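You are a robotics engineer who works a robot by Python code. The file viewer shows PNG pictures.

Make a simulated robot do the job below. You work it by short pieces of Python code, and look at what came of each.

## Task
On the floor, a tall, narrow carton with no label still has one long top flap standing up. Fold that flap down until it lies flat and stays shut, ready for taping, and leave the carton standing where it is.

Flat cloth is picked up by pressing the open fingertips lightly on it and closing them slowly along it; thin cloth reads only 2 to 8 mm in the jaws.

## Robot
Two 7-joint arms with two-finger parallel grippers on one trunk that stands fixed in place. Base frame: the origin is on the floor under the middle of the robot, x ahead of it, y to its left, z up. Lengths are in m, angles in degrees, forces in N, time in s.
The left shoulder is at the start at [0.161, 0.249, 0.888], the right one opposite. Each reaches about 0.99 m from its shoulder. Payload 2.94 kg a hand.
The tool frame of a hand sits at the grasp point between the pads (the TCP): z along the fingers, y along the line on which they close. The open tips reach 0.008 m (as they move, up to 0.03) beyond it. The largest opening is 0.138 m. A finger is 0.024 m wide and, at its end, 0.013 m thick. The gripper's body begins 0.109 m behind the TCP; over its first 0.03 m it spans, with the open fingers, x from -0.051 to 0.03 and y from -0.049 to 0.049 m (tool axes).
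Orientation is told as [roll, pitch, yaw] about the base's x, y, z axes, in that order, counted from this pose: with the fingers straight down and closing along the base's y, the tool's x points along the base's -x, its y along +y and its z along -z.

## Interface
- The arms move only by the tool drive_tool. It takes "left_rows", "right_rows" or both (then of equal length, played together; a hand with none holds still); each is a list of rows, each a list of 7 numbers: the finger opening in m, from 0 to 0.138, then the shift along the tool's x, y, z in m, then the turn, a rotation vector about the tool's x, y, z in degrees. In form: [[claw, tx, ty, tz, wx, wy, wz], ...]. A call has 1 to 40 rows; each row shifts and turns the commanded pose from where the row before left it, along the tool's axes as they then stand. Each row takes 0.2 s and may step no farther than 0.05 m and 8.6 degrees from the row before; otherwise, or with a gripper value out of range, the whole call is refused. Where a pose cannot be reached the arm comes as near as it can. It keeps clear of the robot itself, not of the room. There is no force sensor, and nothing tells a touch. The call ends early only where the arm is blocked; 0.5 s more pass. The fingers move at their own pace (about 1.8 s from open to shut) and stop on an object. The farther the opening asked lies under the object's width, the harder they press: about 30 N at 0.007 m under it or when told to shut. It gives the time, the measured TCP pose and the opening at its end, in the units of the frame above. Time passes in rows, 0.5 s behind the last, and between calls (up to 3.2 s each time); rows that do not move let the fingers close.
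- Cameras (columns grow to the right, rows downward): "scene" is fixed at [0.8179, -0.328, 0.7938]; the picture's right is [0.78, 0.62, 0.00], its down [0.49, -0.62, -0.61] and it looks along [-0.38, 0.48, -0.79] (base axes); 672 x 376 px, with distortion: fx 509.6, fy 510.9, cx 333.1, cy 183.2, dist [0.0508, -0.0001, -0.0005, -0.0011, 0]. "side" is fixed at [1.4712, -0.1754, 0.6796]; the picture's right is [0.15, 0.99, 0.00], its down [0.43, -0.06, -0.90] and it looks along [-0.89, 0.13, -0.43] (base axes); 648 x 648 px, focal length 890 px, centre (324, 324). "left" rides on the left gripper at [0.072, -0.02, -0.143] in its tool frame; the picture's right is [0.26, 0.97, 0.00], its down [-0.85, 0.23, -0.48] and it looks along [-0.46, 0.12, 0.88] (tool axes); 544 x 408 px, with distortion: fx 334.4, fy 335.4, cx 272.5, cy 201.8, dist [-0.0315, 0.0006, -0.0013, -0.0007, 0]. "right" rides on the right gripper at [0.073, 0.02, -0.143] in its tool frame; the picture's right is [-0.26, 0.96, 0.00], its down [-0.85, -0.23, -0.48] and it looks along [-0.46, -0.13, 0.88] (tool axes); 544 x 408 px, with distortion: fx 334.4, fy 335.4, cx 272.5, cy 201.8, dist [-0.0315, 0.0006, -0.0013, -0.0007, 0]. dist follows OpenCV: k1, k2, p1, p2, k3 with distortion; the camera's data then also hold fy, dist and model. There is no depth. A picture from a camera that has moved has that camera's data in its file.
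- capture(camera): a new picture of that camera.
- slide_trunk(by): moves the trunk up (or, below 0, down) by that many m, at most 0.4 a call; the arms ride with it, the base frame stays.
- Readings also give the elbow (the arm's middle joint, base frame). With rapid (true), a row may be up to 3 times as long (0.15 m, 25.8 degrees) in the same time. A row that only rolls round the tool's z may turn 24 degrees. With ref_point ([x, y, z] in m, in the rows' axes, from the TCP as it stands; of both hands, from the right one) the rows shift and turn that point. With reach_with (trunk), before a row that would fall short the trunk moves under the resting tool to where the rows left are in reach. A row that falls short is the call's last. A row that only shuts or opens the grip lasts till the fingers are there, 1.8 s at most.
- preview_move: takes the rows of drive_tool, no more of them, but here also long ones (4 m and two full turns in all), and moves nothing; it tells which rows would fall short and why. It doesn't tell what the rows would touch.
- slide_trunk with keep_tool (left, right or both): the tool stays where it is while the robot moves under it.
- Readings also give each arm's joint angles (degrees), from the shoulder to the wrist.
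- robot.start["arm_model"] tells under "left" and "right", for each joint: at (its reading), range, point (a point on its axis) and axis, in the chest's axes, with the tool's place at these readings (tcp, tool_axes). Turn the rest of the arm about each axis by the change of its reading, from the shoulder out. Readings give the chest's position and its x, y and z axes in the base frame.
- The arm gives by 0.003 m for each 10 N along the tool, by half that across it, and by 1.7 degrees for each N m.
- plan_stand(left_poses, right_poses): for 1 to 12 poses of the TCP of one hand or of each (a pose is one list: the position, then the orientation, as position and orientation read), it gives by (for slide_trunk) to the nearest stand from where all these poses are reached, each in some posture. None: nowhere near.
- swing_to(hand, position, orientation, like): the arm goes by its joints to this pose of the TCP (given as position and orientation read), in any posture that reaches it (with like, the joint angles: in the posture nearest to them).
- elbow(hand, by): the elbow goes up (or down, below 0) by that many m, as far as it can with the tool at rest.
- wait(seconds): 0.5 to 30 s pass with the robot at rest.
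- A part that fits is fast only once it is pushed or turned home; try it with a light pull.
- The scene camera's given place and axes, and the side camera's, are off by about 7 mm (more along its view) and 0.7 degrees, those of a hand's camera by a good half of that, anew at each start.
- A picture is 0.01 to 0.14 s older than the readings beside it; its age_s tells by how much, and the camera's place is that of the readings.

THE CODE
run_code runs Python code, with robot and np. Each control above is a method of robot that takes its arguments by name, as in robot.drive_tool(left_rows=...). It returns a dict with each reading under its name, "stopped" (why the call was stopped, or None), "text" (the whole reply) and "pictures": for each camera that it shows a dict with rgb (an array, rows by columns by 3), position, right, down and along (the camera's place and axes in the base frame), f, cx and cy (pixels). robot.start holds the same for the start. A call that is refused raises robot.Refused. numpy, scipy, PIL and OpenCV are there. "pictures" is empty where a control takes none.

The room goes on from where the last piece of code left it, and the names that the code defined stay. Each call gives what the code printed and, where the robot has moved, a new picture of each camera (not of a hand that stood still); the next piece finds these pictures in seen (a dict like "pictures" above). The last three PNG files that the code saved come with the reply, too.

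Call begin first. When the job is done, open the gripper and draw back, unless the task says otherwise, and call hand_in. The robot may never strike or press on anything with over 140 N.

Request:
begin()

```text
The code runs in /workdir/runs/start0.
clock: 0.0
left_position: [0.4885, 0.1465, 0.3061]
left_orientation: [0.0, 0.0, 0.0]
left_grip_width: 0.1381
left_joint angles: [16.4, -3.7, -17.7, 108.0, -6.8, -103.1, 20.3]
left_elbow: [0.146, 0.2061, 0.5125]
right_position: [0.5581, -0.198, 0.305]
right_orientation: [0.0, -0.1, 0.1]
right_grip_width: 0.1381
right_joint angles: [37.6, 39.8, -46.3, 108.2, 36.4, -88.5, 57.7]
right_elbow: [0.3014, -0.4413, 0.5992]
trunk travel left (down, up): [-0.068, 0.666]
chest position: [0.1375, 0.0002, 0.8976]
chest axes: [[0.9253, 0.0001, -0.3792], [0.0, 1.0, 0.0001], [0.3792, -0.0001, 0.9253]]
at 0 s; pictures: scene, right, left, side
```

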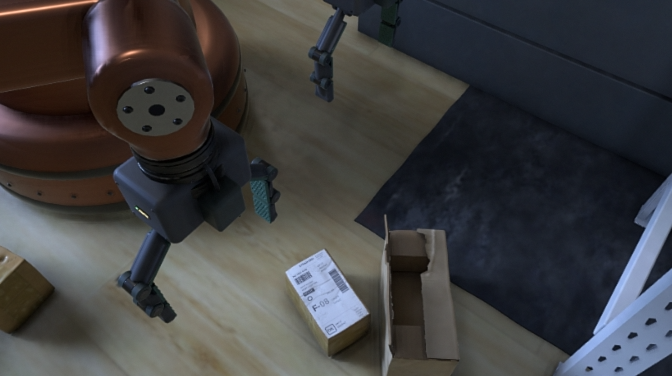

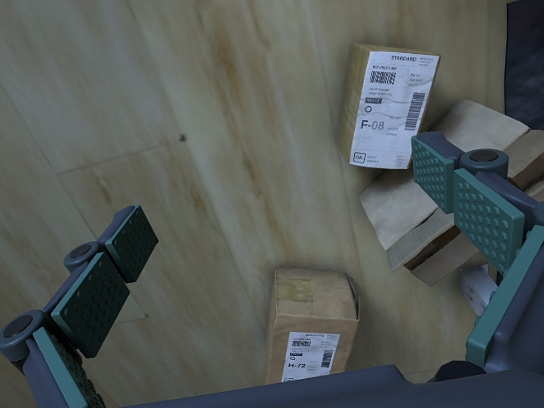

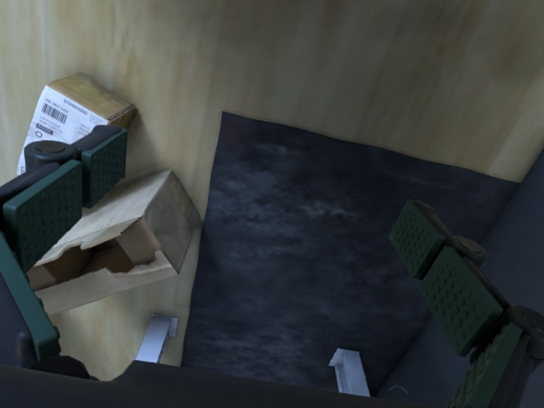

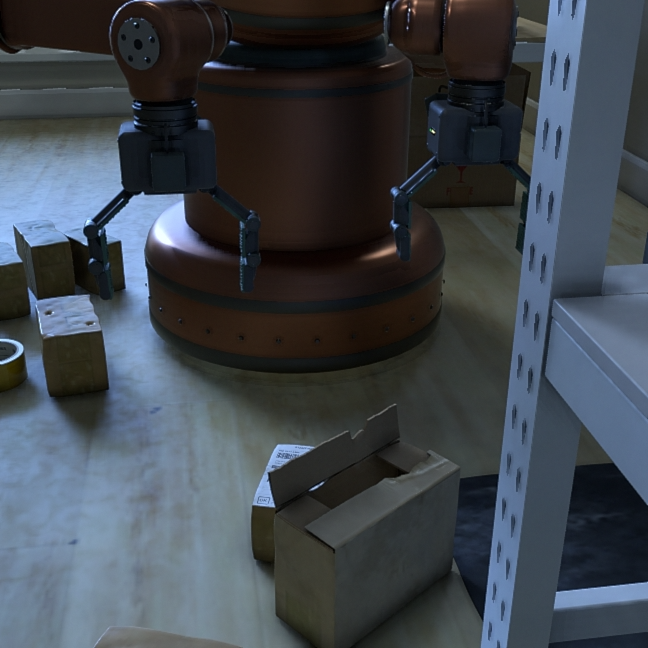

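```python
import cv2
from PIL import Image
S=robot.start
print(S.keys())
for k,p in S['pictures'].items():
    print(k,{a:b for a,b in p.items() if a!='rgb'})
print(S['arm_model'])
def crop(p,box,s,name,gain=1.0):
    im=p['rgb'] if isinstance(p,dict) else p
    x0,y0,x1,y1=box
    c=im[y0:y1,x0:x1].astype(float)/255
    c=np.clip(c**0.7*gain,0,1)
    c=cv2.resize((c*255).astype(np.uint8),None,fx=s,fy=s,interpolation=cv2.INTER_CUBIC)
    c=np.ascontiguousarray(c)
    for x in range((x0+19)//20*20,x1,20):
        X=int((x-x0+.5)*s); cv2.line(c,(X,0),(X,8),(255,255,0),1); cv2.putText(c,str(x),(X-10,20),0,0.35,(255,255,0),1)
    for y in range((y0+19)//20*20,y1,20):
        Y=int((y-y0+.5)*s); cv2.line(c,(0,Y),(8,Y),(255,255,0),1); cv2.putText(c,str(y),(10,Y+4),0,0.35,(255,255,0),1)
    Image.fromarray(c).save(name)
P0=S['pictures']
crop(P0['side'],(240,380,480,648),4,'a.png',1.2)
crop(P0['scene'],(340,196,500,376),5,'b.png',1.2)
crop(P0['left'],(0,130,240,340),4,'c.png',1.1)
```

```text
dict_keys(['stopped', 'text', 'clock', 'left_position', 'left_orientation', 'left_grip_width', 'left_joint angles', 'left_elbow', 'right_position', 'right_orientation', 'right_grip_width', 'right_joint angles', 'right_elbow', 'trunk travel left (down, up)', 'chest position', 'chest axes', 'pictures', 'arm_model'])
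scene {'position': array([ 0.8179, -0.328 ,  0.7938]), 'right': array([0.7845, 0.6201, 0.    ]), 'down': array([ 0.4917, -0.622 , -0.6093]), 'along': array([-0.3779,  0.478 , -0.7929]), 'f': 509.6, 'cx': 333.1, 'cy': 183.2, 'fy': 510.9, 'dist': array([ 0.0508, -0.0001, -0.0005, -0.0011,  0.    ]), 'model': 'radial', 'age_s': 0.116}
right {'position': array([ 0.4852, -0.1772,  0.4483]), 'right': array([2.607e-01, 9.654e-01, 2.000e-04]), 'down': array([ 0.8496, -0.2295,  0.4749]), 'along': array([ 0.4585, -0.1237, -0.88  ]), 'f': 334.4, 'cx': 272.5, 'cy': 201.8, 'fy': 335.4, 'dist': array([-0.0315,  0.0006, -0.0013, -0.0007,  0.    ]), 'model': 'radial', 'age_s': 0.048}
left {'position': array([0.4179, 0.1267, 0.4493]), 'right': array([-0.2601,  0.9656,  0.    ]), 'down': array([0.8499, 0.2289, 0.4746]), 'along': array([ 0.4582,  0.1234, -0.8803]), 'f': 334.4, 'cx': 272.5, 'cy': 201.8, 'fy': 335.4, 'dist': array([-0.0315,  0.0006, -0.0013, -0.0007,  0.    ]), 'model': 'radial', 'age_s': 0.04}
side {'position': array([ 1.4712, -0.1754,  0.6796]), 'right': array([0.1474, 0.9891, 0.    ]), 'down': array([ 0.426 , -0.0635, -0.9025]), 'along': array([-0.8926,  0.133 , -0.4307]), 'f': 890.2, 'cx': 324.0, 'cy': 324.0, 'age_s': 0.096}
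{'left': {'at': [16.36, -3.71, -17.65, 107.98, -6.83, -103.08, 20.34], 'range': [[-66.0, 170.0], [-23.0, 147.0], [-147.0, 147.0], [2.0, 144.0], [-164.0, 164.0], [-115.0, 115.0], [-172.0, 172.0]], 'point': [[0.0196, 0.1751, 0.0], [0.0258, 0.2487, 0.0008], [0.0554, 0.2402, -0.1072], [0.1524, 0.2082, -0.3506], [0.253, 0.1648, -0.3155], [0.4525, 0.1466, -0.1762], [0.4733, 0.1466, -0.2271]], 'axis': [[0.0001, -0.9554, -0.2954], [0.9594, -0.0832, 0.2695], [-0.2635, 0.076, 0.9617], [-0.3867, -0.9216, -0.0331], [-0.7593, 0.3386, -0.5558], [-0.3217, -0.9376, -0.1317], [-0.3792, 0.0001, 0.9253]], 'slides': [False, False, False, False, False, False, False], 'tcp': [0.5499, 0.1466, -0.414], 'tool_axes': [[-0.9253, -0.0001, -0.3792], [0.0, 1.0, -0.0001], [0.3792, -0.0001, -0.9253]]}, 'right': {'at': [37.57, 39.76, -46.33, 108.23, 36.42, -88.51, 57.69], 'range': [[-66.0, 170.0], [-23.0, 147.0], [-147.0, 147.0], [2.0, 144.0], [-164.0, 164.0], [-115.0, 115.0], [-172.0, 172.0]], 'point': [[0.0196, -0.1748, 0.0], [0.0329, -0.2474, 0.0044], [0.0962, -0.3129, -0.0614], [0.2665, -0.4436, -0.215], [0.3463, -0.3609, -0.213], [0.5161, -0.1973, -0.15], [0.537, -0.1974, -0.2009]], 'axis': [[-0.0002, -0.9553, 0.2956], [-0.7924, -0.1802, -0.5828], [0.5632, -0.5831, -0.5855], [0.4113, -0.4167, 0.8107], [0.5045, 0.8448, 0.1782], [0.7817, -0.5346, 0.3212], [0.3796, -0.0008, -0.9251]], 'slides': [False, False, False, False, False, False, False], 'tcp': [0.6137, -0.1975, -0.3878], 'tool_axes': [[-0.9251, 0.0002, -0.3796], [0.0005, 1.0, -0.0006], [0.3796, -0.0008, -0.9251]]}}
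at 0 s; pictures: a.png, b.png, c.png
```

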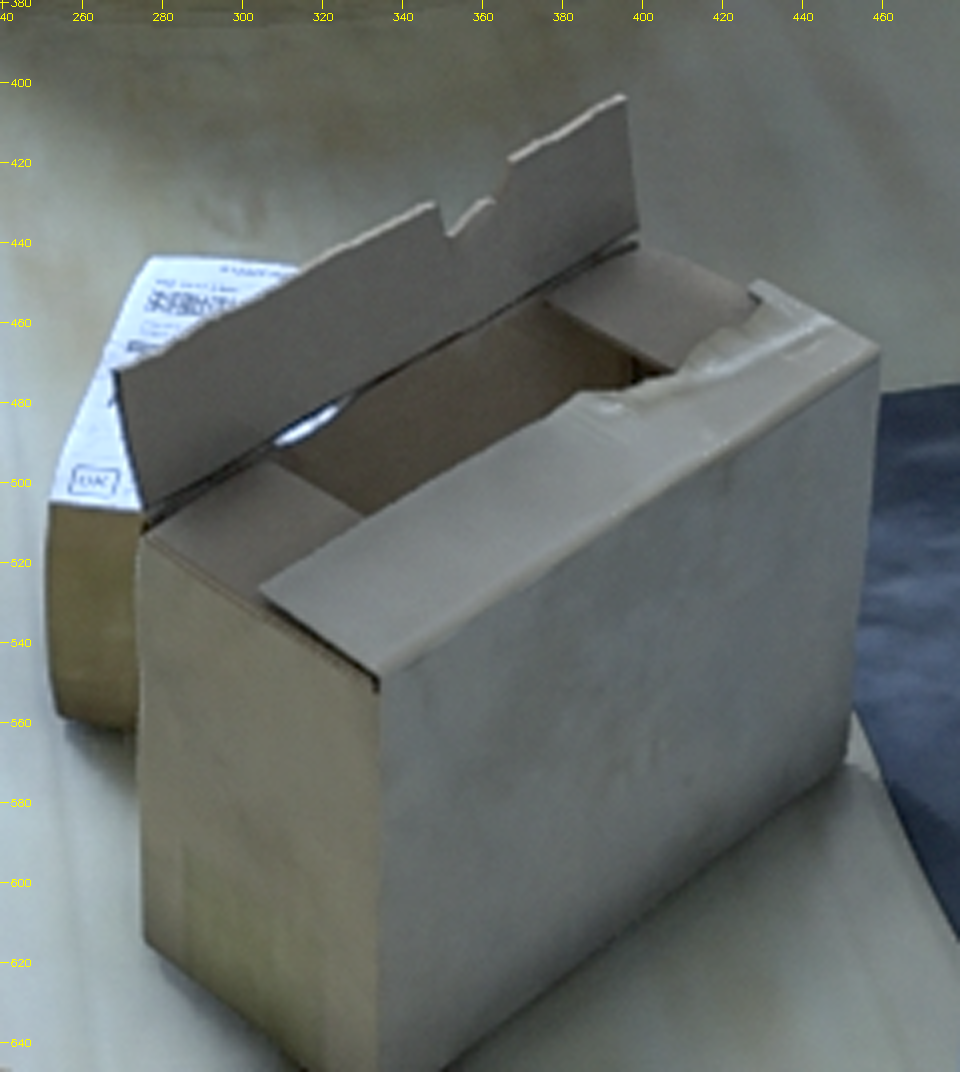

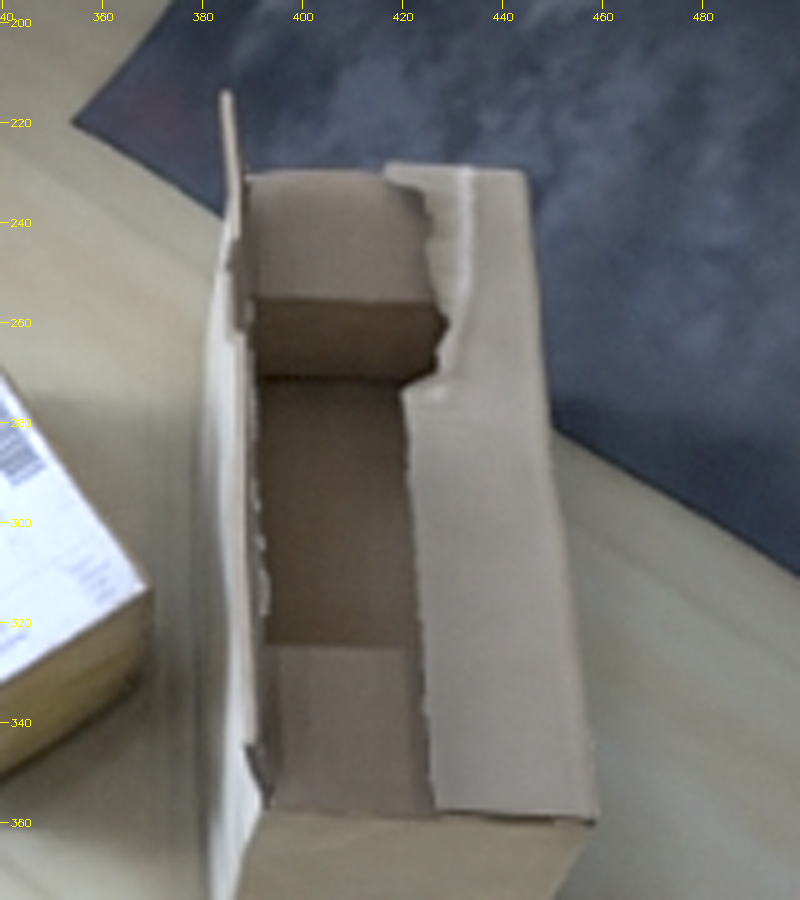

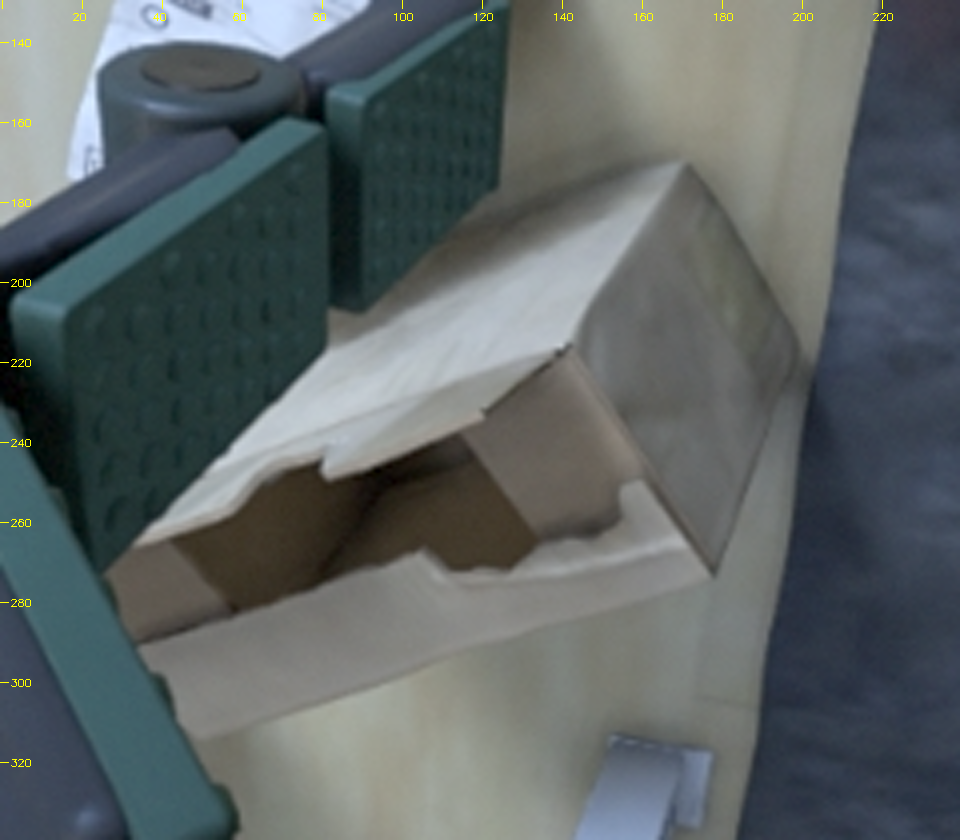

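```python
def Kof(p): return np.array([[p['f'],0,p['cx']],[0,p.get('fy',p['f']),p['cy']],[0,0,1]],float)
def ray(p,uv):
    d=np.array(p.get('dist',np.zeros(5)),float)
    n=cv2.undistortPoints(np.array([[uv]],float),Kof(p),d)[0,0]
    v=n[0]*np.array(p['right'])+n[1]*np.array(p['down'])+np.array(p['along'])
    return np.array(p['position']),v/np.linalg.norm(v)
def proj(p,X):
    R=np.array([p['right'],p['down'],p['along']]); c=(np.atleast_2d(X)-p['position'])@R.T
    return cv2.projectPoints(c,np.zeros(3),np.zeros(3),Kof(p),np.array(p.get('dist',np.zeros(5)),float))[0][:,0]
def tri(obs):
    A=np.zeros((3,3));b=np.zeros(3);rs=[ray(p,uv) for p,uv in obs]
    for o,v in rs:
        M=np.eye(3)-np.outer(v,v);A+=M;b+=M@o
    X=np.linalg.solve(A,b)
    return X,[round(float(np.linalg.norm(np.cross(X-o,v))),4) for o,v in rs]
def atz(p,uv,z):
    o,v=ray(p,uv);return o+v*(z-o[2])/v[2]
np.set_printoptions(precision=4,suppress=True)
sd,sc,lf,rt=P0['side'],P0['scene'],P0['left'],P0['right']
pts={'flaptip_far':[(sd,(395,403.5)),(sc,(384.8,214)),(lf,(120,232.5))],
'flaptip_near':[(sd,(268.5,472.5)),(sc,(389.5,344.5))],
'hinge_far':[(sd,(398.5,438)),(sc,(388,231)),(lf,(141.5,215.5))],
'hinge_near':[(sd,(275.5,509)),(sc,(393,357))],
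'opp_far':[(sd,(459,467)),(sc,(444.5,230)),(lf,(177.5,272.5))],
'opp_near':[(sd,(334,549)),(sc,(458.5,359))],
'oppflap_near':[(sd,(304.5,526.5)),(sc,(426.3,357))],
'oppflap_far':[(sd,(428.5,450)),(sc,(416.5,228.5)),(lf,(154.5,250))],
}
for k,o in pts.items(): print(k,*tri(o))
print('floor',atz(sd,(276,614),0),atz(sd,(451,568),0),atz(lf,(170,170),0),atz(lf,(199,217),0))
print('small box',atz(sd,(254,558),0), tri([(sd,(252,505)),(sc,(329,339))]),tri([(sd,(277,444)),(sc,(286,272))]))
print('shelf foot',atz(lf,(152,314),0),atz(lf,(177,318),0),atz(lf,(337,349),0))
crop(rt,(330,20,544,320),3,'a.png')
```

```text
flaptip_far [0.6267 0.0342 0.1786] [0.0106, 0.0113, 0.0044]
flaptip_near [ 0.7327 -0.1136  0.167 ] [0.0087, 0.0087]
hinge_far [0.6328 0.0392 0.1347] [0.0094, 0.0104, 0.0033]
hinge_near [ 0.7396 -0.1089  0.1263] [0.0078, 0.0078]
opp_far [0.6999 0.0897 0.1375] [0.0104, 0.0122, 0.0047]
opp_near [ 0.8072 -0.0591  0.1258] [0.0088, 0.0088]
oppflap_near [ 0.7736 -0.0833  0.1284] [0.0084, 0.0084]
oppflap_far [0.6684 0.0625 0.1428] [0.0114, 0.013, 0.0061]
floor [ 0.7568 -0.1201  0.    ] [0.7147 0.0819 0.    ] [0.64  0.032 0.   ] [0.7078 0.0855 0.    ]
small box [ 0.6652 -0.1362  0.    ] (array([ 0.6453, -0.1259,  0.0639]), [0.0098, 0.0098]) (array([ 0.5254, -0.0851,  0.0651]), [0.0104, 0.0104])
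shelf foot [0.9417 0.0331 0.    ] [0.9396 0.08   0.    ] [0.9437 0.4036 0.    ]
at 0 s; pictures: a.png
```

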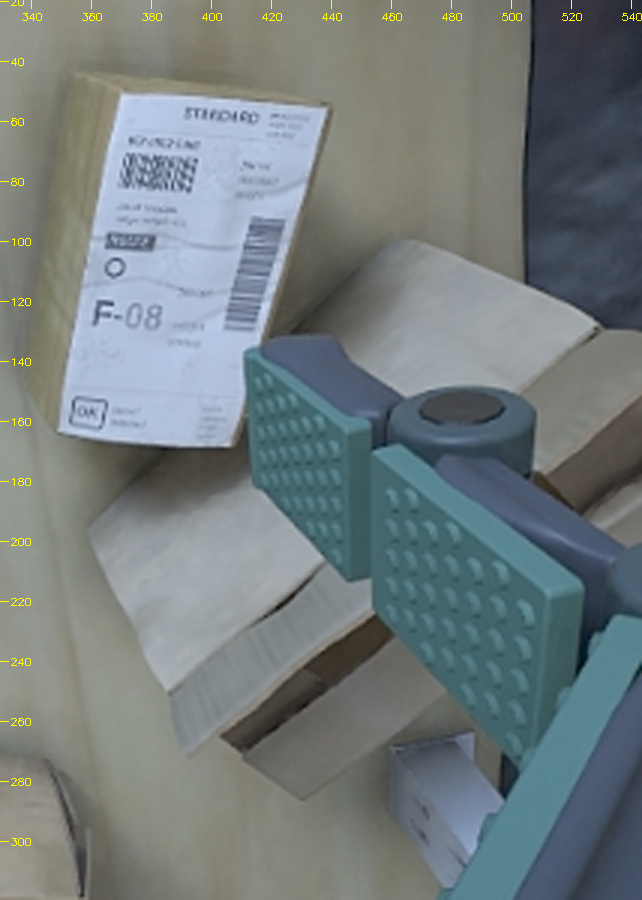

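```python
from scipy.spatial.transform import Rotation as Rot
R0=np.diag([-1.,1,-1])
def Rof(o): return Rot.from_euler('xyz',o,degrees=True).as_matrix()@R0
def oof(R): return Rot.from_matrix(R@R0.T).as_euler('xyz',degrees=True)
last=dict(S)
grip={'left':0.138,'right':0.138}
def pose(h): return np.array(last[h+'_position']),Rof(last[h+'_orientation'])
def mkrows(p,R,wps,g,step=0.03,rstep=6):
    rows=[]
    for p1,R1 in wps:
        p1=np.array(p1,float)
        rv=Rot.from_matrix(R.T@R1).as_rotvec()
        n=max(1,int(np.ceil(max(np.linalg.norm(p1-p)/step,np.degrees(np.linalg.norm(rv))/rstep))))
        dp=(p1-p)/n; dR=Rot.from_rotvec(rv/n).as_matrix()
        for i in range(n):
            rows.append([float(g),*map(float,R.T@dp),*map(float,np.degrees(rv/n))]); R=R@dR
        p=p1
    return rows
def upd(r):
    global last
    last={**last,**r}
    return r
def show(h):
    print(h,np.array(last[h+'_position']),last[h+'_orientation'],last[h+'_grip_width'],'J',last[h+'_joint angles'],'E',last[h+'_elbow'],'stop',last['stopped'])
def go(h,wps,g=None,step=0.03,rstep=6,preview=False,pad=0):
    if g is None: g=grip[h]
    p,R=pose(h); rows=mkrows(p,R,wps,g,step,rstep)+[[float(g),0,0,0,0,0,0]]*pad
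    if preview:
        r=robot.preview_move(**{h+'_rows':rows}); print(r['text']); return r
    grip[h]=g
    for i in range(0,len(rows),40):
        r=upd(robot.drive_tool(**{h+'_rows':rows[i:i+40]}))
        if r['stopped']: break
    show(h); return r
def cap(c): return robot.capture(camera=c)['pictures'][c]
yaw=35.8
w=np.array([np.cos(np.radians(yaw)),np.sin(np.radians(yaw)),0]);u=np.array([-w[1],w[0],0]);Z=np.array([0,0,1.])
Rr=Rof([0,0,yaw])
go('right',[([0.67,-0.08,0.30],Rr)],preview=True)
r=go('right',[([0.67,-0.08,0.30],Rr)])
print(r['text'])
```

```text
every row is in reach
right [ 0.6715 -0.0801  0.2978] [0.2, 0.1, 35.7] 0.1381 J [59.9, 26.5, -57.4, 81.4, 44.9, -82.5, 23.9] E [0.4259, -0.3314, 0.6235] stop None
clock: 1.9
left_position: [0.4886, 0.1464, 0.3057]
left_orientation: [0.0, 0.0, 0.0]
left_grip_width: 0.1381
left_joint angles: [16.4, -3.7, -17.7, 107.9, -6.8, -103.1, 20.4]
left_elbow: [0.146, 0.2061, 0.5125]
right_position: [0.6715, -0.0801, 0.2978]
right_orientation: [0.2, 0.1, 35.7]
right_grip_width: 0.1381
right_joint angles: [59.9, 26.5, -57.4, 81.4, 44.9, -82.5, 23.9]
right_elbow: [0.4259, -0.3314, 0.6235]
right joints allow a turn about the tool's z of: [190.0, -210.0]
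trunk travel left (down, up): [-0.068, 0.666]
chest position: [0.1376, 0.0003, 0.8976]
chest axes: [[0.9253, -0.0001, -0.3792], [0.0001, 1.0, 0.0], [0.3792, -0.0001, 0.9253]]
at 2 s; pictures: scene, right, side
```

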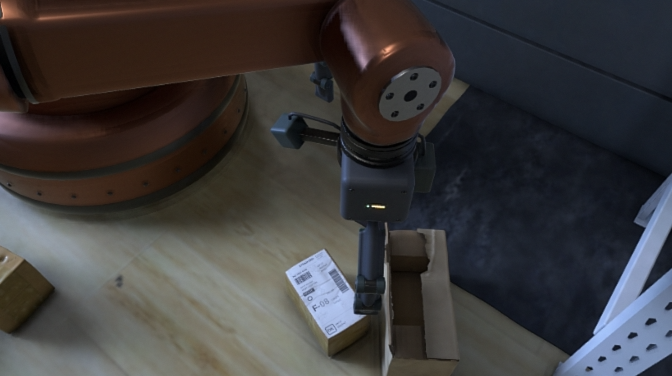

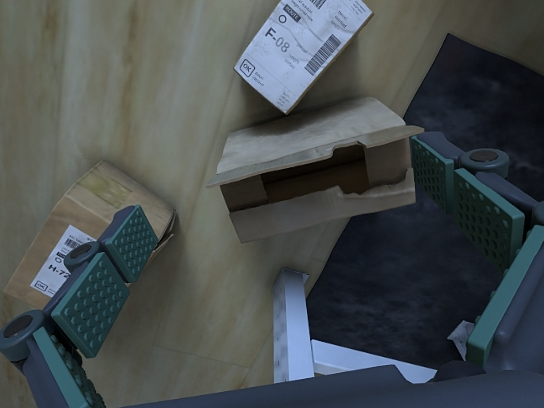

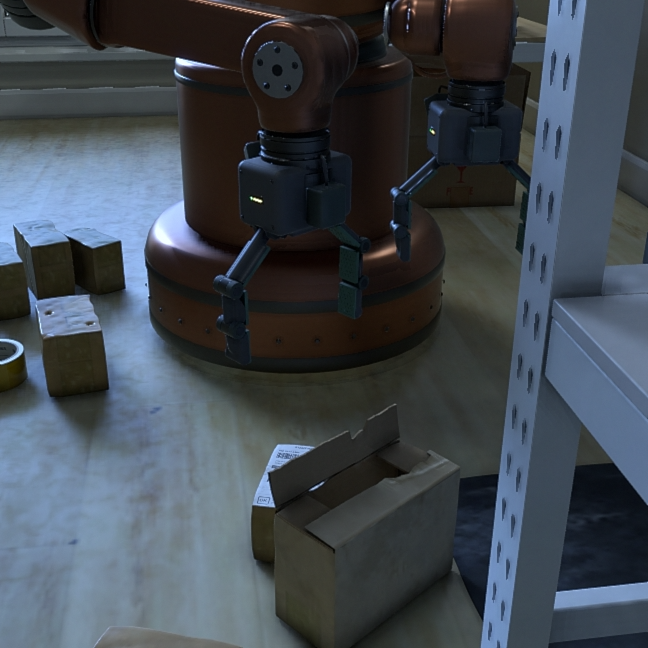

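```python
R1=seen['right']; sd1=seen['side']; sc1=seen['scene']
crop(R1,(190,80,440,260),4,'a.png')
def Rleft(t):
    t=np.radians(t); z=-u*np.sin(t)-Z*np.cos(t); x=u*np.cos(t)-Z*np.sin(t)
    return np.column_stack([x,np.cross(z,x),z])
print(oof(Rleft(45)))
E=np.array([0.668,0.062,0])
pre=E+0.08*u+0.2*Z
go('left',[(pre,Rleft(45))],preview=True)
go('left',[(pre,Rleft(45)),(E-0.025*u+0.085*Z,Rleft(45))],preview=True)
for t in (30,45,55):
  print(t,robot.plan_stand(left_poses=[[*(E-0.025*u+0.085*Z),*oof(Rleft(t))]],right_poses=[[0.69,-0.05,0.135,0,0,yaw],[0.74,-0.02,0.13,0,0,yaw]])['text'])
```

```text
[ -0.  -45.  -54.2]
every row is in reach
left hand would fall short: row 18 (row 18: the arm is stretched; short by 0.01 m and 0.0 degrees; the last pose is in reach with the trunk moved by -0.05 m; with reach_with the robot looks for a place from which the rows are in reach)
30 by: None
45 by: None
55 by: None
at 2 s; pictures: scene, side, a.png
```

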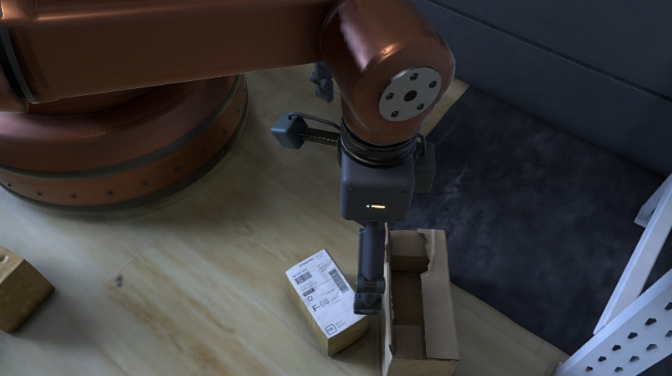

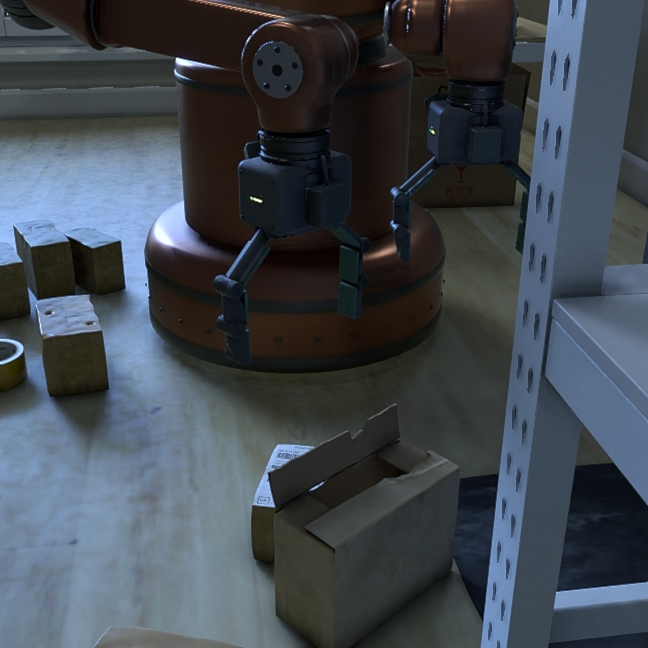

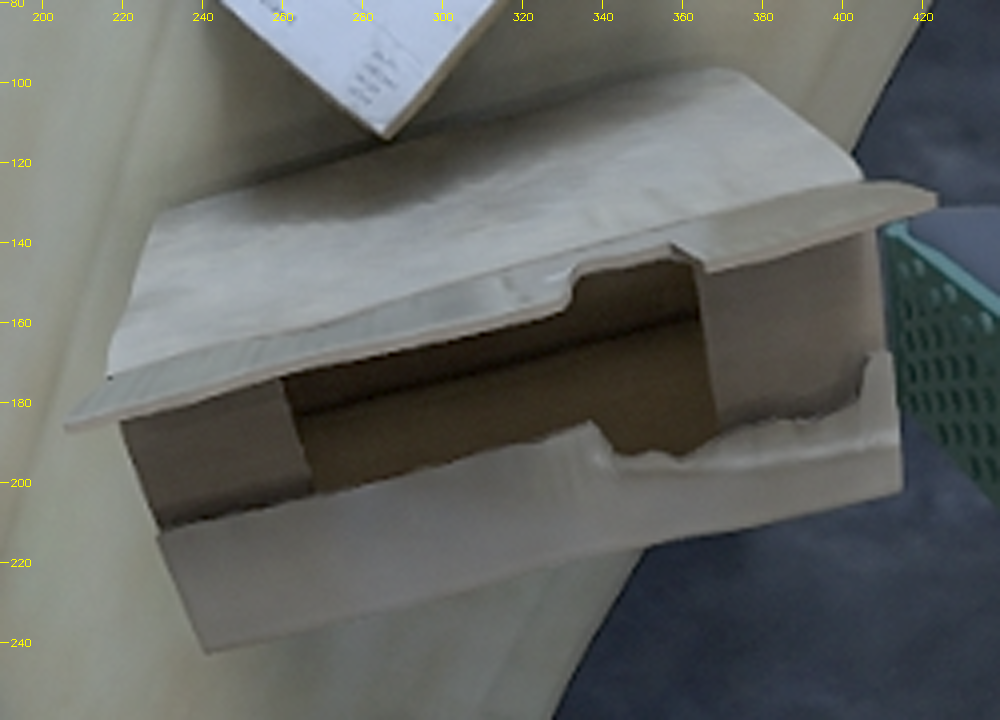

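```python
def fl(x): return [float(a) for a in x]
for t in (30,45,55):
  for z in (0.085,0.1):
    print('L',t,z,robot.plan_stand(left_poses=[fl([*(E-0.025*u+z*Z),*oof(Rleft(t))])])['text'])
for o in ([0,0,yaw],[0,-15,yaw],[0,-30,yaw],[15,0,yaw],[15,-15,yaw],[0,-45,yaw]):
    print('R',o,robot.plan_stand(right_poses=[fl([0.69,-0.05,0.135,*o]),fl([0.73,-0.03,0.125,*o])])['text'])
```

```text
L 30 0.085 by: None
L 30 0.1 by: None
L 45 0.085 by: None
L 45 0.1 by: None
L 55 0.085 by: None
L 55 0.1 by: None
R [0, 0, 35.8] by: None
R [0, -15, 35.8] by: None
R [0, -30, 35.8] by: None
R [15, 0, 35.8] by: None
R [15, -15, 35.8] by: None
R [0, -45, 35.8] by: None
at 2 s; pictures: scene, side
```

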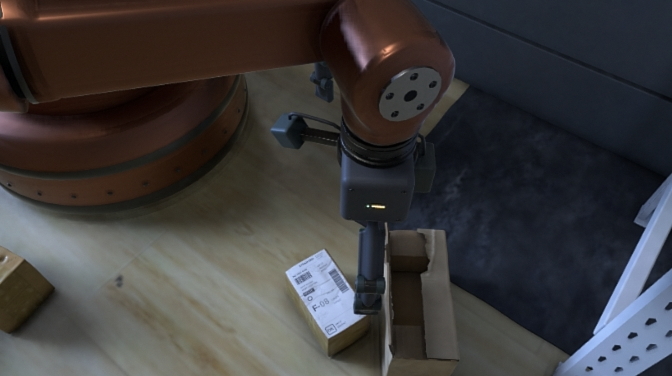

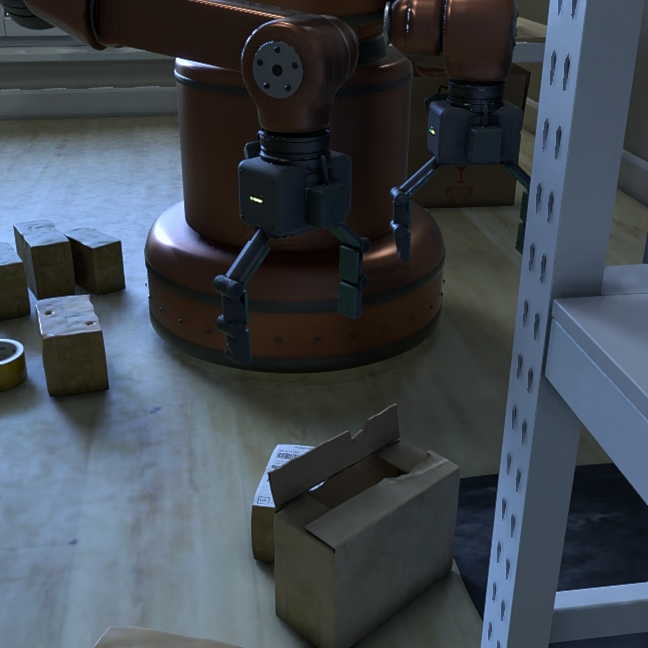

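```python
r=upd(robot.slide_trunk(by=-0.066,keep_tool='both')); print(r['text'])
for t in (30,45):
    go('left',[(pre,Rleft(t)),(E-0.025*u+0.085*Z,Rleft(t))],preview=True)
for o in ([0,0,yaw],[0,-15,yaw],[0,-30,yaw],[15,-15,yaw]):
    print(o);go('right',[([0.66,-0.08,0.17],Rof(o)),([0.69,-0.05,0.135],Rof(o)),([0.73,-0.03,0.12],Rof(o))],preview=True)
```

```text
clock: 2.9
left_position: [0.4888, 0.1465, 0.3061]
left_orientation: [0.0, 0.0, 0.0]
left_grip_width: 0.1381
left_joint angles: [16.7, -3.8, -17.8, 109.6, -7.1, -104.4, 20.3]
left_elbow: [0.1444, 0.2041, 0.5058]
left hand out of reach, approached as far as the arm can: row 1
right_position: [0.6718, -0.08, 0.2981]
right_orientation: [0.2, 0.0, 35.7]
right_grip_width: 0.1381
right_joint angles: [60.4, 27.7, -57.3, 83.8, 45.2, -83.5, 25.1]
right_elbow: [0.429, -0.3337, 0.6179]
trunk travel left (down, up): [-0.059, 0.675]
chest position: [0.14, 0.001, 0.8897]
chest axes: [[0.9209, 0.0001, -0.3899], [0.0, 1.0, 0.0001], [0.3899, -0.0001, 0.9209]]
every row is in reach
every row is in reach
[0, 0, 35.8]
right hand would fall short: row 8, 9 (row 8: the arm is stretched; short by 0.021 m and 0.0 degrees; the last pose is in reach with the trunk moved by -0.05 m; with reach_with the robot looks for a place from which the rows are in reach)
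[0, -15, 35.8]
every row is in reach
[0, -30, 35.8]
every row is in reach
[15, -15, 35.8]
right hand would fall short: row 9 (row 9: the arm is stretched; short by 0.024 m and 0.0 degrees; the last pose is in reach with the trunk moved by -0.05 m; with reach_with the robot looks for a place from which the rows are in reach)
at 3 s; pictures: scene, side
```

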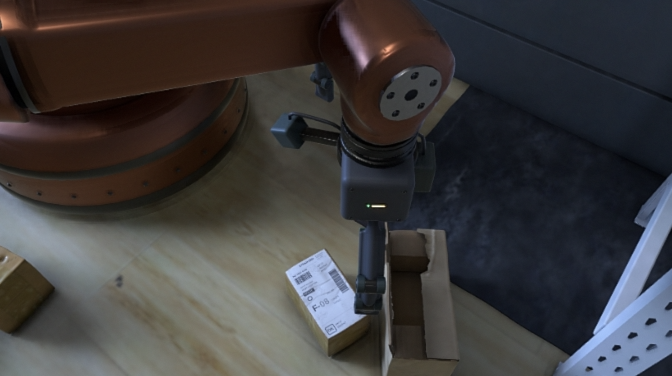

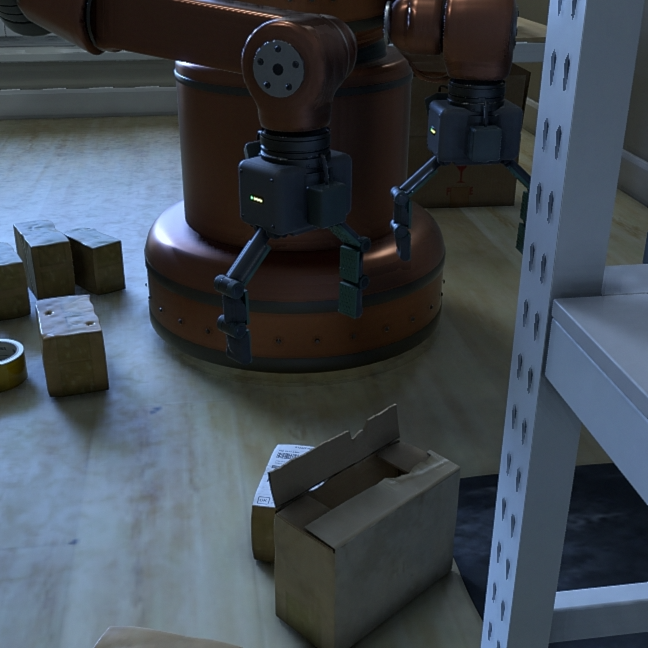

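```python
go('left',[(E+0.10*u+0.24*Z,Rleft(40))])
L1=cap('left')
r=upd(robot.slide_trunk(by=-0.057,keep_tool='both')); print(r['text'])
```

```text
left [0.6093 0.1439 0.24  ] [0.1, -39.8, -54.3] 0.1381 J [19.2, 22.1, -20.7, 96.2, 40.0, -49.9, -36.2] E [0.1801, 0.3686, 0.5207] stop None
clock: 7.4
left_position: [0.6106, 0.1435, 0.2396]
left_orientation: [-0.1, -39.9, -54.0]
left_grip_width: 0.1381
left_joint angles: [18.3, 23.7, -17.7, 110.8, 36.0, -57.5, -30.4]
left_elbow: [0.1723, 0.3814, 0.4704]
right_position: [0.6736, -0.0805, 0.2972]
right_orientation: [0.3, 0.1, 35.7]
right_grip_width: 0.1381
right_joint angles: [63.1, 32.9, -53.1, 99.0, 45.4, -93.2, 30.7]
right_elbow: [0.448, -0.362, 0.5573]
trunk travel left (down, up): [-0.002, 0.732]
chest position: [0.1758, -0.0009, 0.8313]
chest axes: [[0.879, -0.0001, -0.4768], [0.0, 1.0, -0.0001], [0.4768, 0.0001, 0.879]]
at 7 s; pictures: scene, left, side
```

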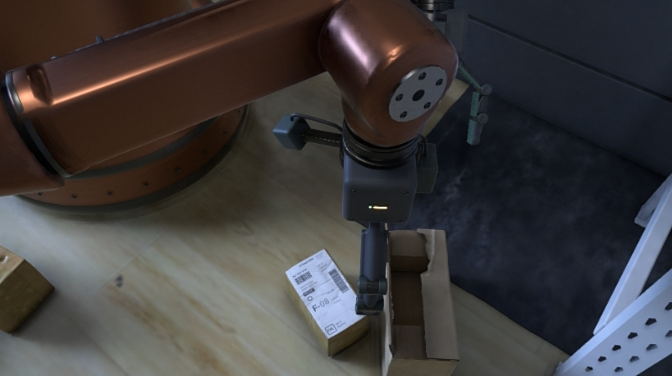

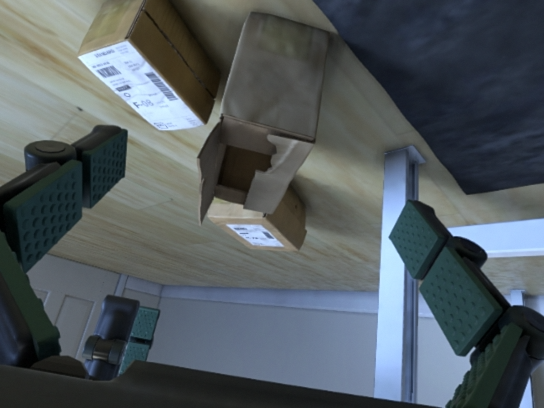

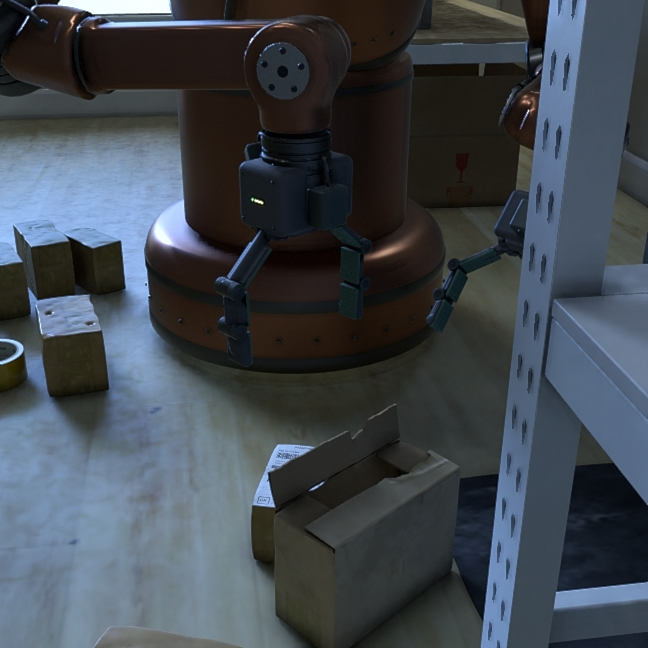

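```python
L1=seen['left']
crop(L1,(170,0,350,240),4.5,'a.png')
```

```text
at 7 s; pictures: a.png
```

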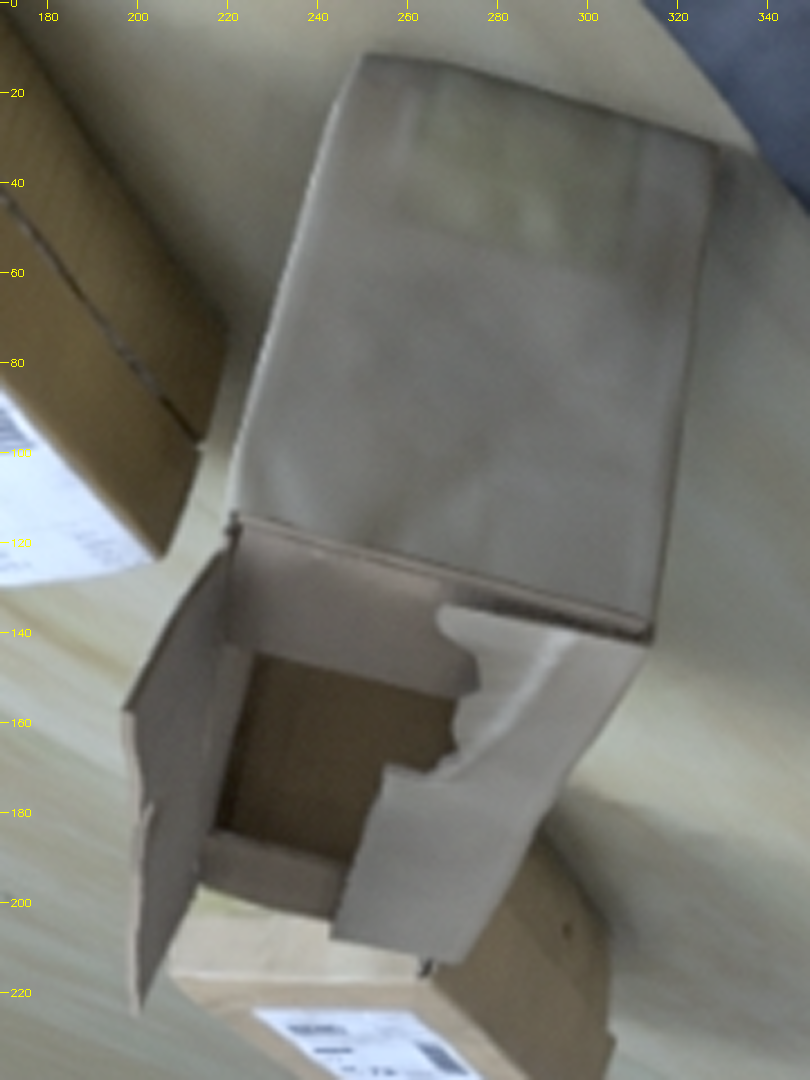

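```python
from scipy.optimize import least_squares
views={'sd':(sd,'side'),'sc':(sc,'scene'),'l0':(lf,'left'),'r0':(rt,'right'),'r1':(R1,'right'),'l1':(L1,'left')}
obs={'tip_far':{'sd':(395,403.5),'sc':(384.8,214),'l0':(120,232.5),'r1':(423.5,129.5),'l1':(197.5,157)},
'tip_near':{'sd':(268.5,472.5),'sc':(389.5,344.5),'r1':(205.7,186),'l1':(199.7,224.5),'r0':(392,270.5)},
'hinge_far':{'sd':(398.5,439),'sc':(388,231),'l0':(141.5,215.5),'r1':(405.5,124.5),'l1':(221,117),'r0':(529,129)},
'hinge_near':{'sd':(275.5,510),'sc':(393,357),'r1':(216.5,173.5),'l1':(213,196),'r0':(385.5,250)},
'opp_far':{'sd':(459,467),'sc':(444.5,230),'l0':(177.5,272.5),'r1':(415,201.5),'l1':(314,142.5)},
'opp_near':{'sd':(334,549),'sc':(458.5,359),'r1':(241,242.5),'l1':(271.5,213.5),'r0':(430.5,286)},
'oflap_near':{'sd':(304.5,526.5),'sc':(426.3,357),'r1':(228.7,213.5),'l1':(243,207.5),'r0':(410.5,271.5)},
'oflap_far':{'sd':(428.5,450),'sc':(416.5,228.5),'l0':(154.5,250),'r1':(406.5,167.5),'l1':(267,134.5)},
'oflap_notch':{'sd':(384,477),'sc':(420,273.5),'l0':(104.5,267),'r1':(337.5,185),'l1':(255,170)},
'bot_hfar':{'l0':(170,170),'l1':(250,11.5),'r1':(372,96),'r0':(465,99.5)},
'bot_ofar':{'l0':(199,217),'l1':(328.5,32),'sd':(451,568)},
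'bot_hnear':{'sd':(276,614),'r1':(229.5,132.5),'r0':(359.5,196)},
'sbox':{'r1':(286,114),'r0':(407,168),'l1':(205.5,123.5),'sc':(369,313)},
}
cams=['side','scene','left','right']
def corr(p,c,e=None):
    if e is None: e=CE[c]
    R=np.array([p['right'],p['down'],p['along']]).T
    q=dict(p); q['position']=np.array(p['position'])+R@e[:3]
    R2=R@Rot.from_rotvec(e[3:]).as_matrix(); q['right'],q['down'],q['along']=R2.T
    return q
names=list(obs)
X0=np.array([tri([(views[v][0],uv) for v,uv in obs[n].items()])[0] for n in names])
def res(x):
    e={c:x[6*i:6*i+6] for i,c in enumerate(cams)}; X=x[24:].reshape(-1,3); out=[]
    V={v:corr(p,c,e[c]) for v,(p,c) in views.items()}
    for n,Xi in zip(names,X):
        for v,uv in obs[n].items(): out+=list((proj(V[v],Xi)[0]-uv)/1.0)
        if n.startswith('bot'): out.append(Xi[2]/0.002)
    for c in cams:
        k=1 if c in('side','scene') else .55
        out+=list(e[c][:3]/(k*np.array([.005,.005,.009])))+list(e[c][3:]/np.radians(.5*k))
    return np.array(out)
sol=least_squares(res,np.r_[np.zeros(24),X0.ravel()],loss='soft_l1',x_scale=0.01)
CE={c:sol.x[6*i:6*i+6] for i,c in enumerate(cams)}
XX=dict(zip(names,sol.x[24:].reshape(-1,3)))
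for c in cams: print(c,CE[c][:3],np.degrees(CE[c][3:]))
print('rms',np.sqrt(np.mean(sol.fun**2)))
d=(XX['hinge_far']-XX['hinge_near'])+(XX['opp_far']-XX['opp_near']);d[2]=0;u=d/np.linalg.norm(d);w=np.array([u[1],-u[0],0]);yaw=np.degrees(np.arctan2(w[1],w[0]))
H=(XX['hinge_far']+XX['hinge_near'])/2; O=H*[1,1,0]
def loc(X): return np.array([(X-O)@w,(X-O)@u,X[2]])
def W(a,b,z): return O+a*w+b*u+z*Z
print(yaw,H)
for n in names: print(n,XX[n],loc(XX[n]))
```

```text
side [ 0.0016 -0.0019  0.0008] [ 0.2568  0.2706 -0.1193]
scene [ 0.0021  0.0032 -0.0007] [-0.7506  0.27    0.0643]
left [0.0053 0.002  0.0006] [0.0399 0.0906 0.0045]
right [ 0.0012  0.0005 -0.0008] [-0.377  -0.0918 -0.016 ]
rms 0.6894024668817881
36.037870478817275 [ 0.6941 -0.0349  0.1349]
tip_far [0.6318 0.0361 0.1782] [-0.0086  0.094   0.1782]
tip_near [ 0.7434 -0.1157  0.1771] [-0.0077 -0.0944  0.1771]
hinge_far [0.639  0.041  0.1349] [0.0001 0.0937 0.1349]
hinge_near [ 0.7491 -0.1107  0.1348] [-0.0001 -0.0937  0.1348]
opp_far [0.7056 0.0918 0.1373] [0.0838 0.0956 0.1373]
opp_near [ 0.818  -0.0625  0.1377] [ 0.084  -0.0953  0.1377]
oflap_near [ 0.785  -0.0862  0.1403] [ 0.0434 -0.095   0.1403]
oflap_far [0.6743 0.064  0.1402] [0.0421 0.0916 0.1402]
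oflap_notch [0.716  0.0069 0.1399] [0.0423 0.0208 0.1399]
bot_hfar [0.6375 0.0423 0.006 ] [-0.0004  0.0956  0.006 ]
bot_ofar [0.7055 0.0913 0.0002] [0.0835 0.0952 0.0002]
bot_hnear [ 0.7483 -0.1122 -0.0001] [-0.0017 -0.0945 -0.0001]
sbox [ 0.681  -0.0606  0.0771] [-0.0257 -0.0132  0.0771]
at 7 s; pictures: none, as the robot has not moved
```

```python
RL=Rleft(45)
G=W(0.042,0.068,0.082)
go('left',[(G-0.09*RL[:,2],RL),(G,RL)],preview=True)
go('left',[(G-0.075*RL[:,2],RL)],g=0.12,pad=2)
print(loc(pose('left')[0]))
```

```text
every row is in reach
left [0.6536 0.0874 0.141 ] [0.8, -45.2, -54.5] 0.1201 J [25.1, 17.4, -22.1, 89.4, 39.9, -39.0, -41.1] E [0.2131, 0.3354, 0.4546] stop None
[0.0392 0.1227 0.141 ]
at 10 s; pictures: scene, right, left, side
```

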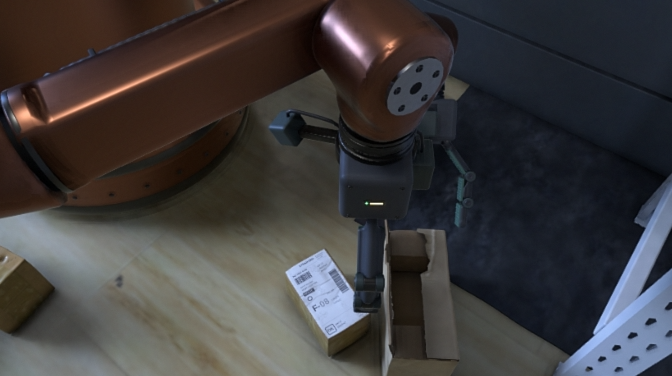

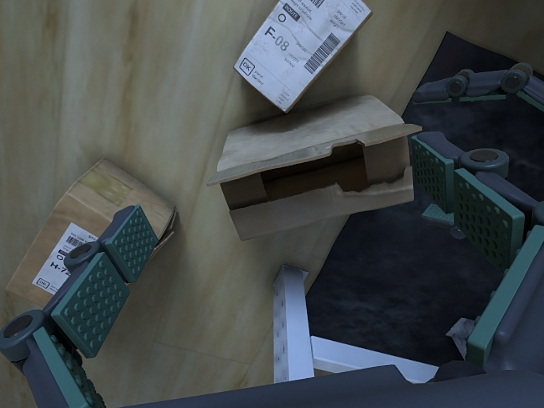

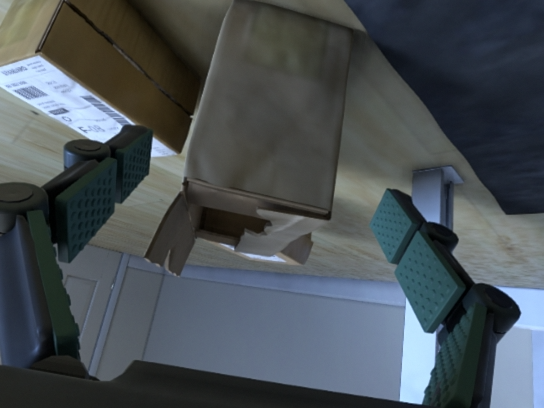

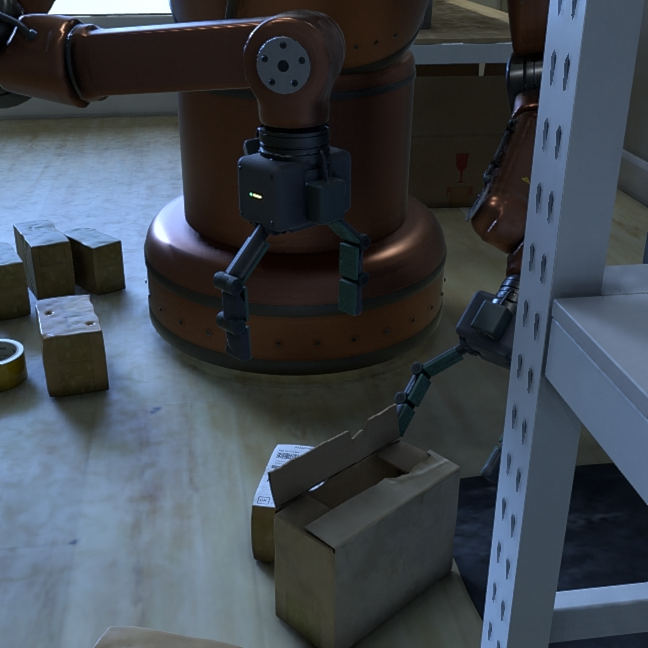

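```python
print(last['text'])
r=upd(robot.wait(seconds=0.6)); print(r['text'])
go('left',[(G,RL)],step=0.012,pad=2)
print(loc(pose('left')[0])); print(last['text'])
```

```text
clock: 10.4
left_position: [0.6536, 0.0874, 0.141]
left_orientation: [0.8, -45.2, -54.5]
left_grip_width: 0.1201
left_joint angles: [25.1, 17.4, -22.1, 89.4, 39.9, -39.0, -41.1]
left_elbow: [0.2131, 0.3354, 0.4546]
right_position: [0.6705, -0.0803, 0.3017]
right_orientation: [0.1, -0.2, 35.8]
right_grip_width: 0.1381
right_joint angles: [61.9, 34.4, -52.9, 105.0, 43.7, -95.2, 33.6]
right_elbow: [0.4435, -0.3765, 0.5597]
left joints allow a turn about the tool's z of: [280.0, -110.0]
trunk travel left (down, up): [-0.002, 0.732]
chest position: [0.2013, 0.0, 0.8321]
chest axes: [[0.864, 0.0, -0.5035], [0.0, 1.0, 0.0], [0.5035, 0.0, 0.864]]
clock: 11.0
left_position: [0.6534, 0.0878, 0.1382]
left_orientation: [0.7, -45.3, -54.5]
left_grip_width: 0.1201
left_joint angles: [26.2, 17.4, -22.3, 87.3, 41.0, -38.9, -41.5]
left_elbow: [0.2188, 0.3339, 0.4561]
right_position: [0.67, -0.0797, 0.3008]
right_orientation: [0.1, -0.1, 35.8]
right_grip_width: 0.1381
right_joint angles: [62.5, 33.7, -53.0, 102.3, 44.5, -94.4, 32.3]
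right_elbow: [0.4498, -0.3709, 0.5607]
trunk travel left (down, up): [-0.002, 0.732]
chest position: [0.1873, 0.0, 0.8312]
chest axes: [[0.8719, 0.0, -0.4896], [0.0, 1.0, -0.0001], [0.4896, 0.0, 0.8719]]
left [0.6912 0.0432 0.0857] [-0.2, -45.1, -54.5] 0.1201 J [32.7, 12.0, -23.1, 75.2, 41.8, -32.9, -46.5] E [0.2602, 0.2904, 0.4494] stop None
[0.0436 0.0648 0.0857]
clock: 14.1
left_position: [0.6912, 0.0432, 0.0857]
left_orientation: [-0.2, -45.1, -54.5]
left_grip_width: 0.1201
left_joint angles: [32.7, 12.0, -23.1, 75.2, 41.8, -32.9, -46.5]
left_elbow: [0.2602, 0.2904, 0.4494]
right_position: [0.6696, -0.0783, 0.3022]
right_orientation: [0.2, -0.1, 35.7]
right_grip_width: 0.1381
right_joint angles: [61.1, 35.2, -52.7, 110.4, 42.0, -97.7, 36.1]
right_elbow: [0.439, -0.3789, 0.5574]
left joints allow a turn about the tool's z of: [250.0, -130.0]
trunk travel left (down, up): [-0.002, 0.732]
chest position: [0.2307, -0.0003, 0.8282]
chest axes: [[0.8445, 0.0, -0.5355], [0.0, 1.0, 0.0], [0.5355, 0.0, 0.8445]]
at 14 s; pictures: scene, left, side
```

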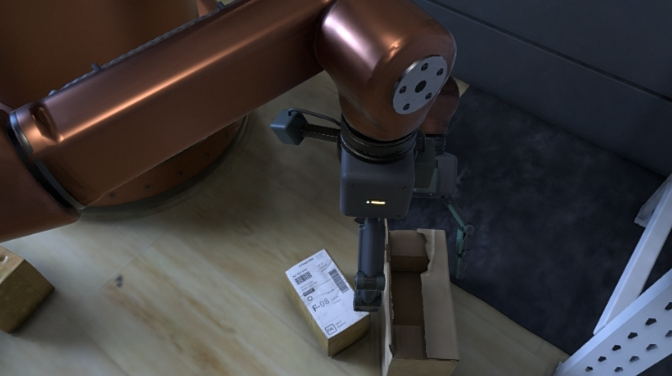

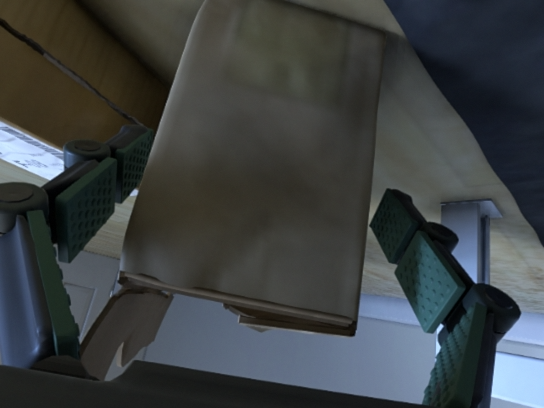

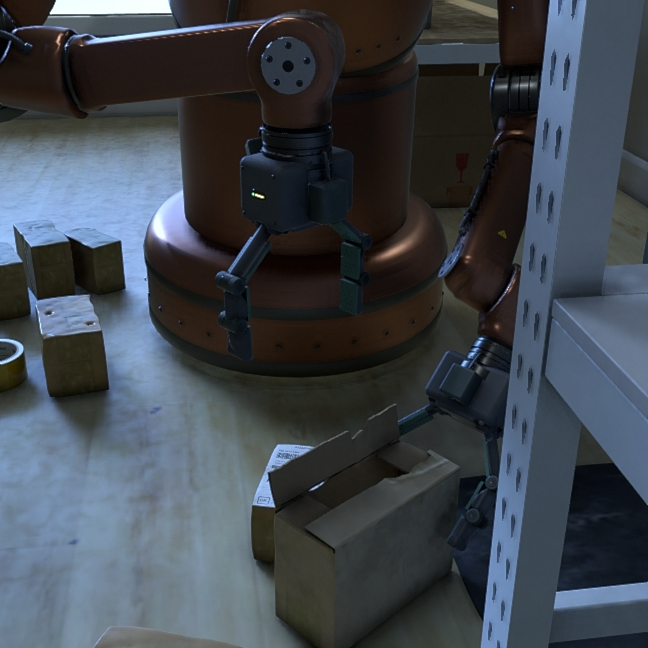

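```python
RR=Rof([0,-15,yaw])
print(RR[:,2]@w)
go('right',[(W(-0.05,-0.02,0.225),RR)],g=0.0,step=0.012,pad=4)
r=upd(robot.wait(seconds=1.5)); print(r['text'])
print(loc(pose('left')[0]),loc(pose('right')[0]))
```

```text
0.25881904510252074
right [ 0.6662 -0.0822  0.2214] [0.1, -14.5, 35.8] 0.0001 J [50.6, 35.4, -55.1, 101.9, 27.1, -72.7, 31.2] E [0.3804, -0.3985, 0.5229] stop None
clock: 19.5
left_position: [0.6906, 0.0454, 0.0801]
left_orientation: [-0.2, -44.8, -53.9]
left_grip_width: 0.1201
left_joint angles: [36.5, 11.7, -23.9, 67.0, 46.6, -31.6, -48.9]
left_elbow: [0.2809, 0.2847, 0.4536]
right_position: [0.6645, -0.0817, 0.2237]
right_orientation: [0.0, -14.5, 35.8]
right_grip_width: 0.0001
right_joint angles: [50.9, 35.1, -55.1, 101.0, 27.7, -72.5, 30.8]
right_elbow: [0.3823, -0.396, 0.5262]
trunk travel left (down, up): [-0.002, 0.732]
chest position: [0.1902, -0.0003, 0.8311]
chest axes: [[0.8705, 0.0, -0.4921], [0.0, 1.0, 0.0001], [0.4921, -0.0001, 0.8705]]
[0.0444 0.0669 0.0801] [-0.0515 -0.0205  0.2237]
at 19 s; pictures: scene, right, left, side
```

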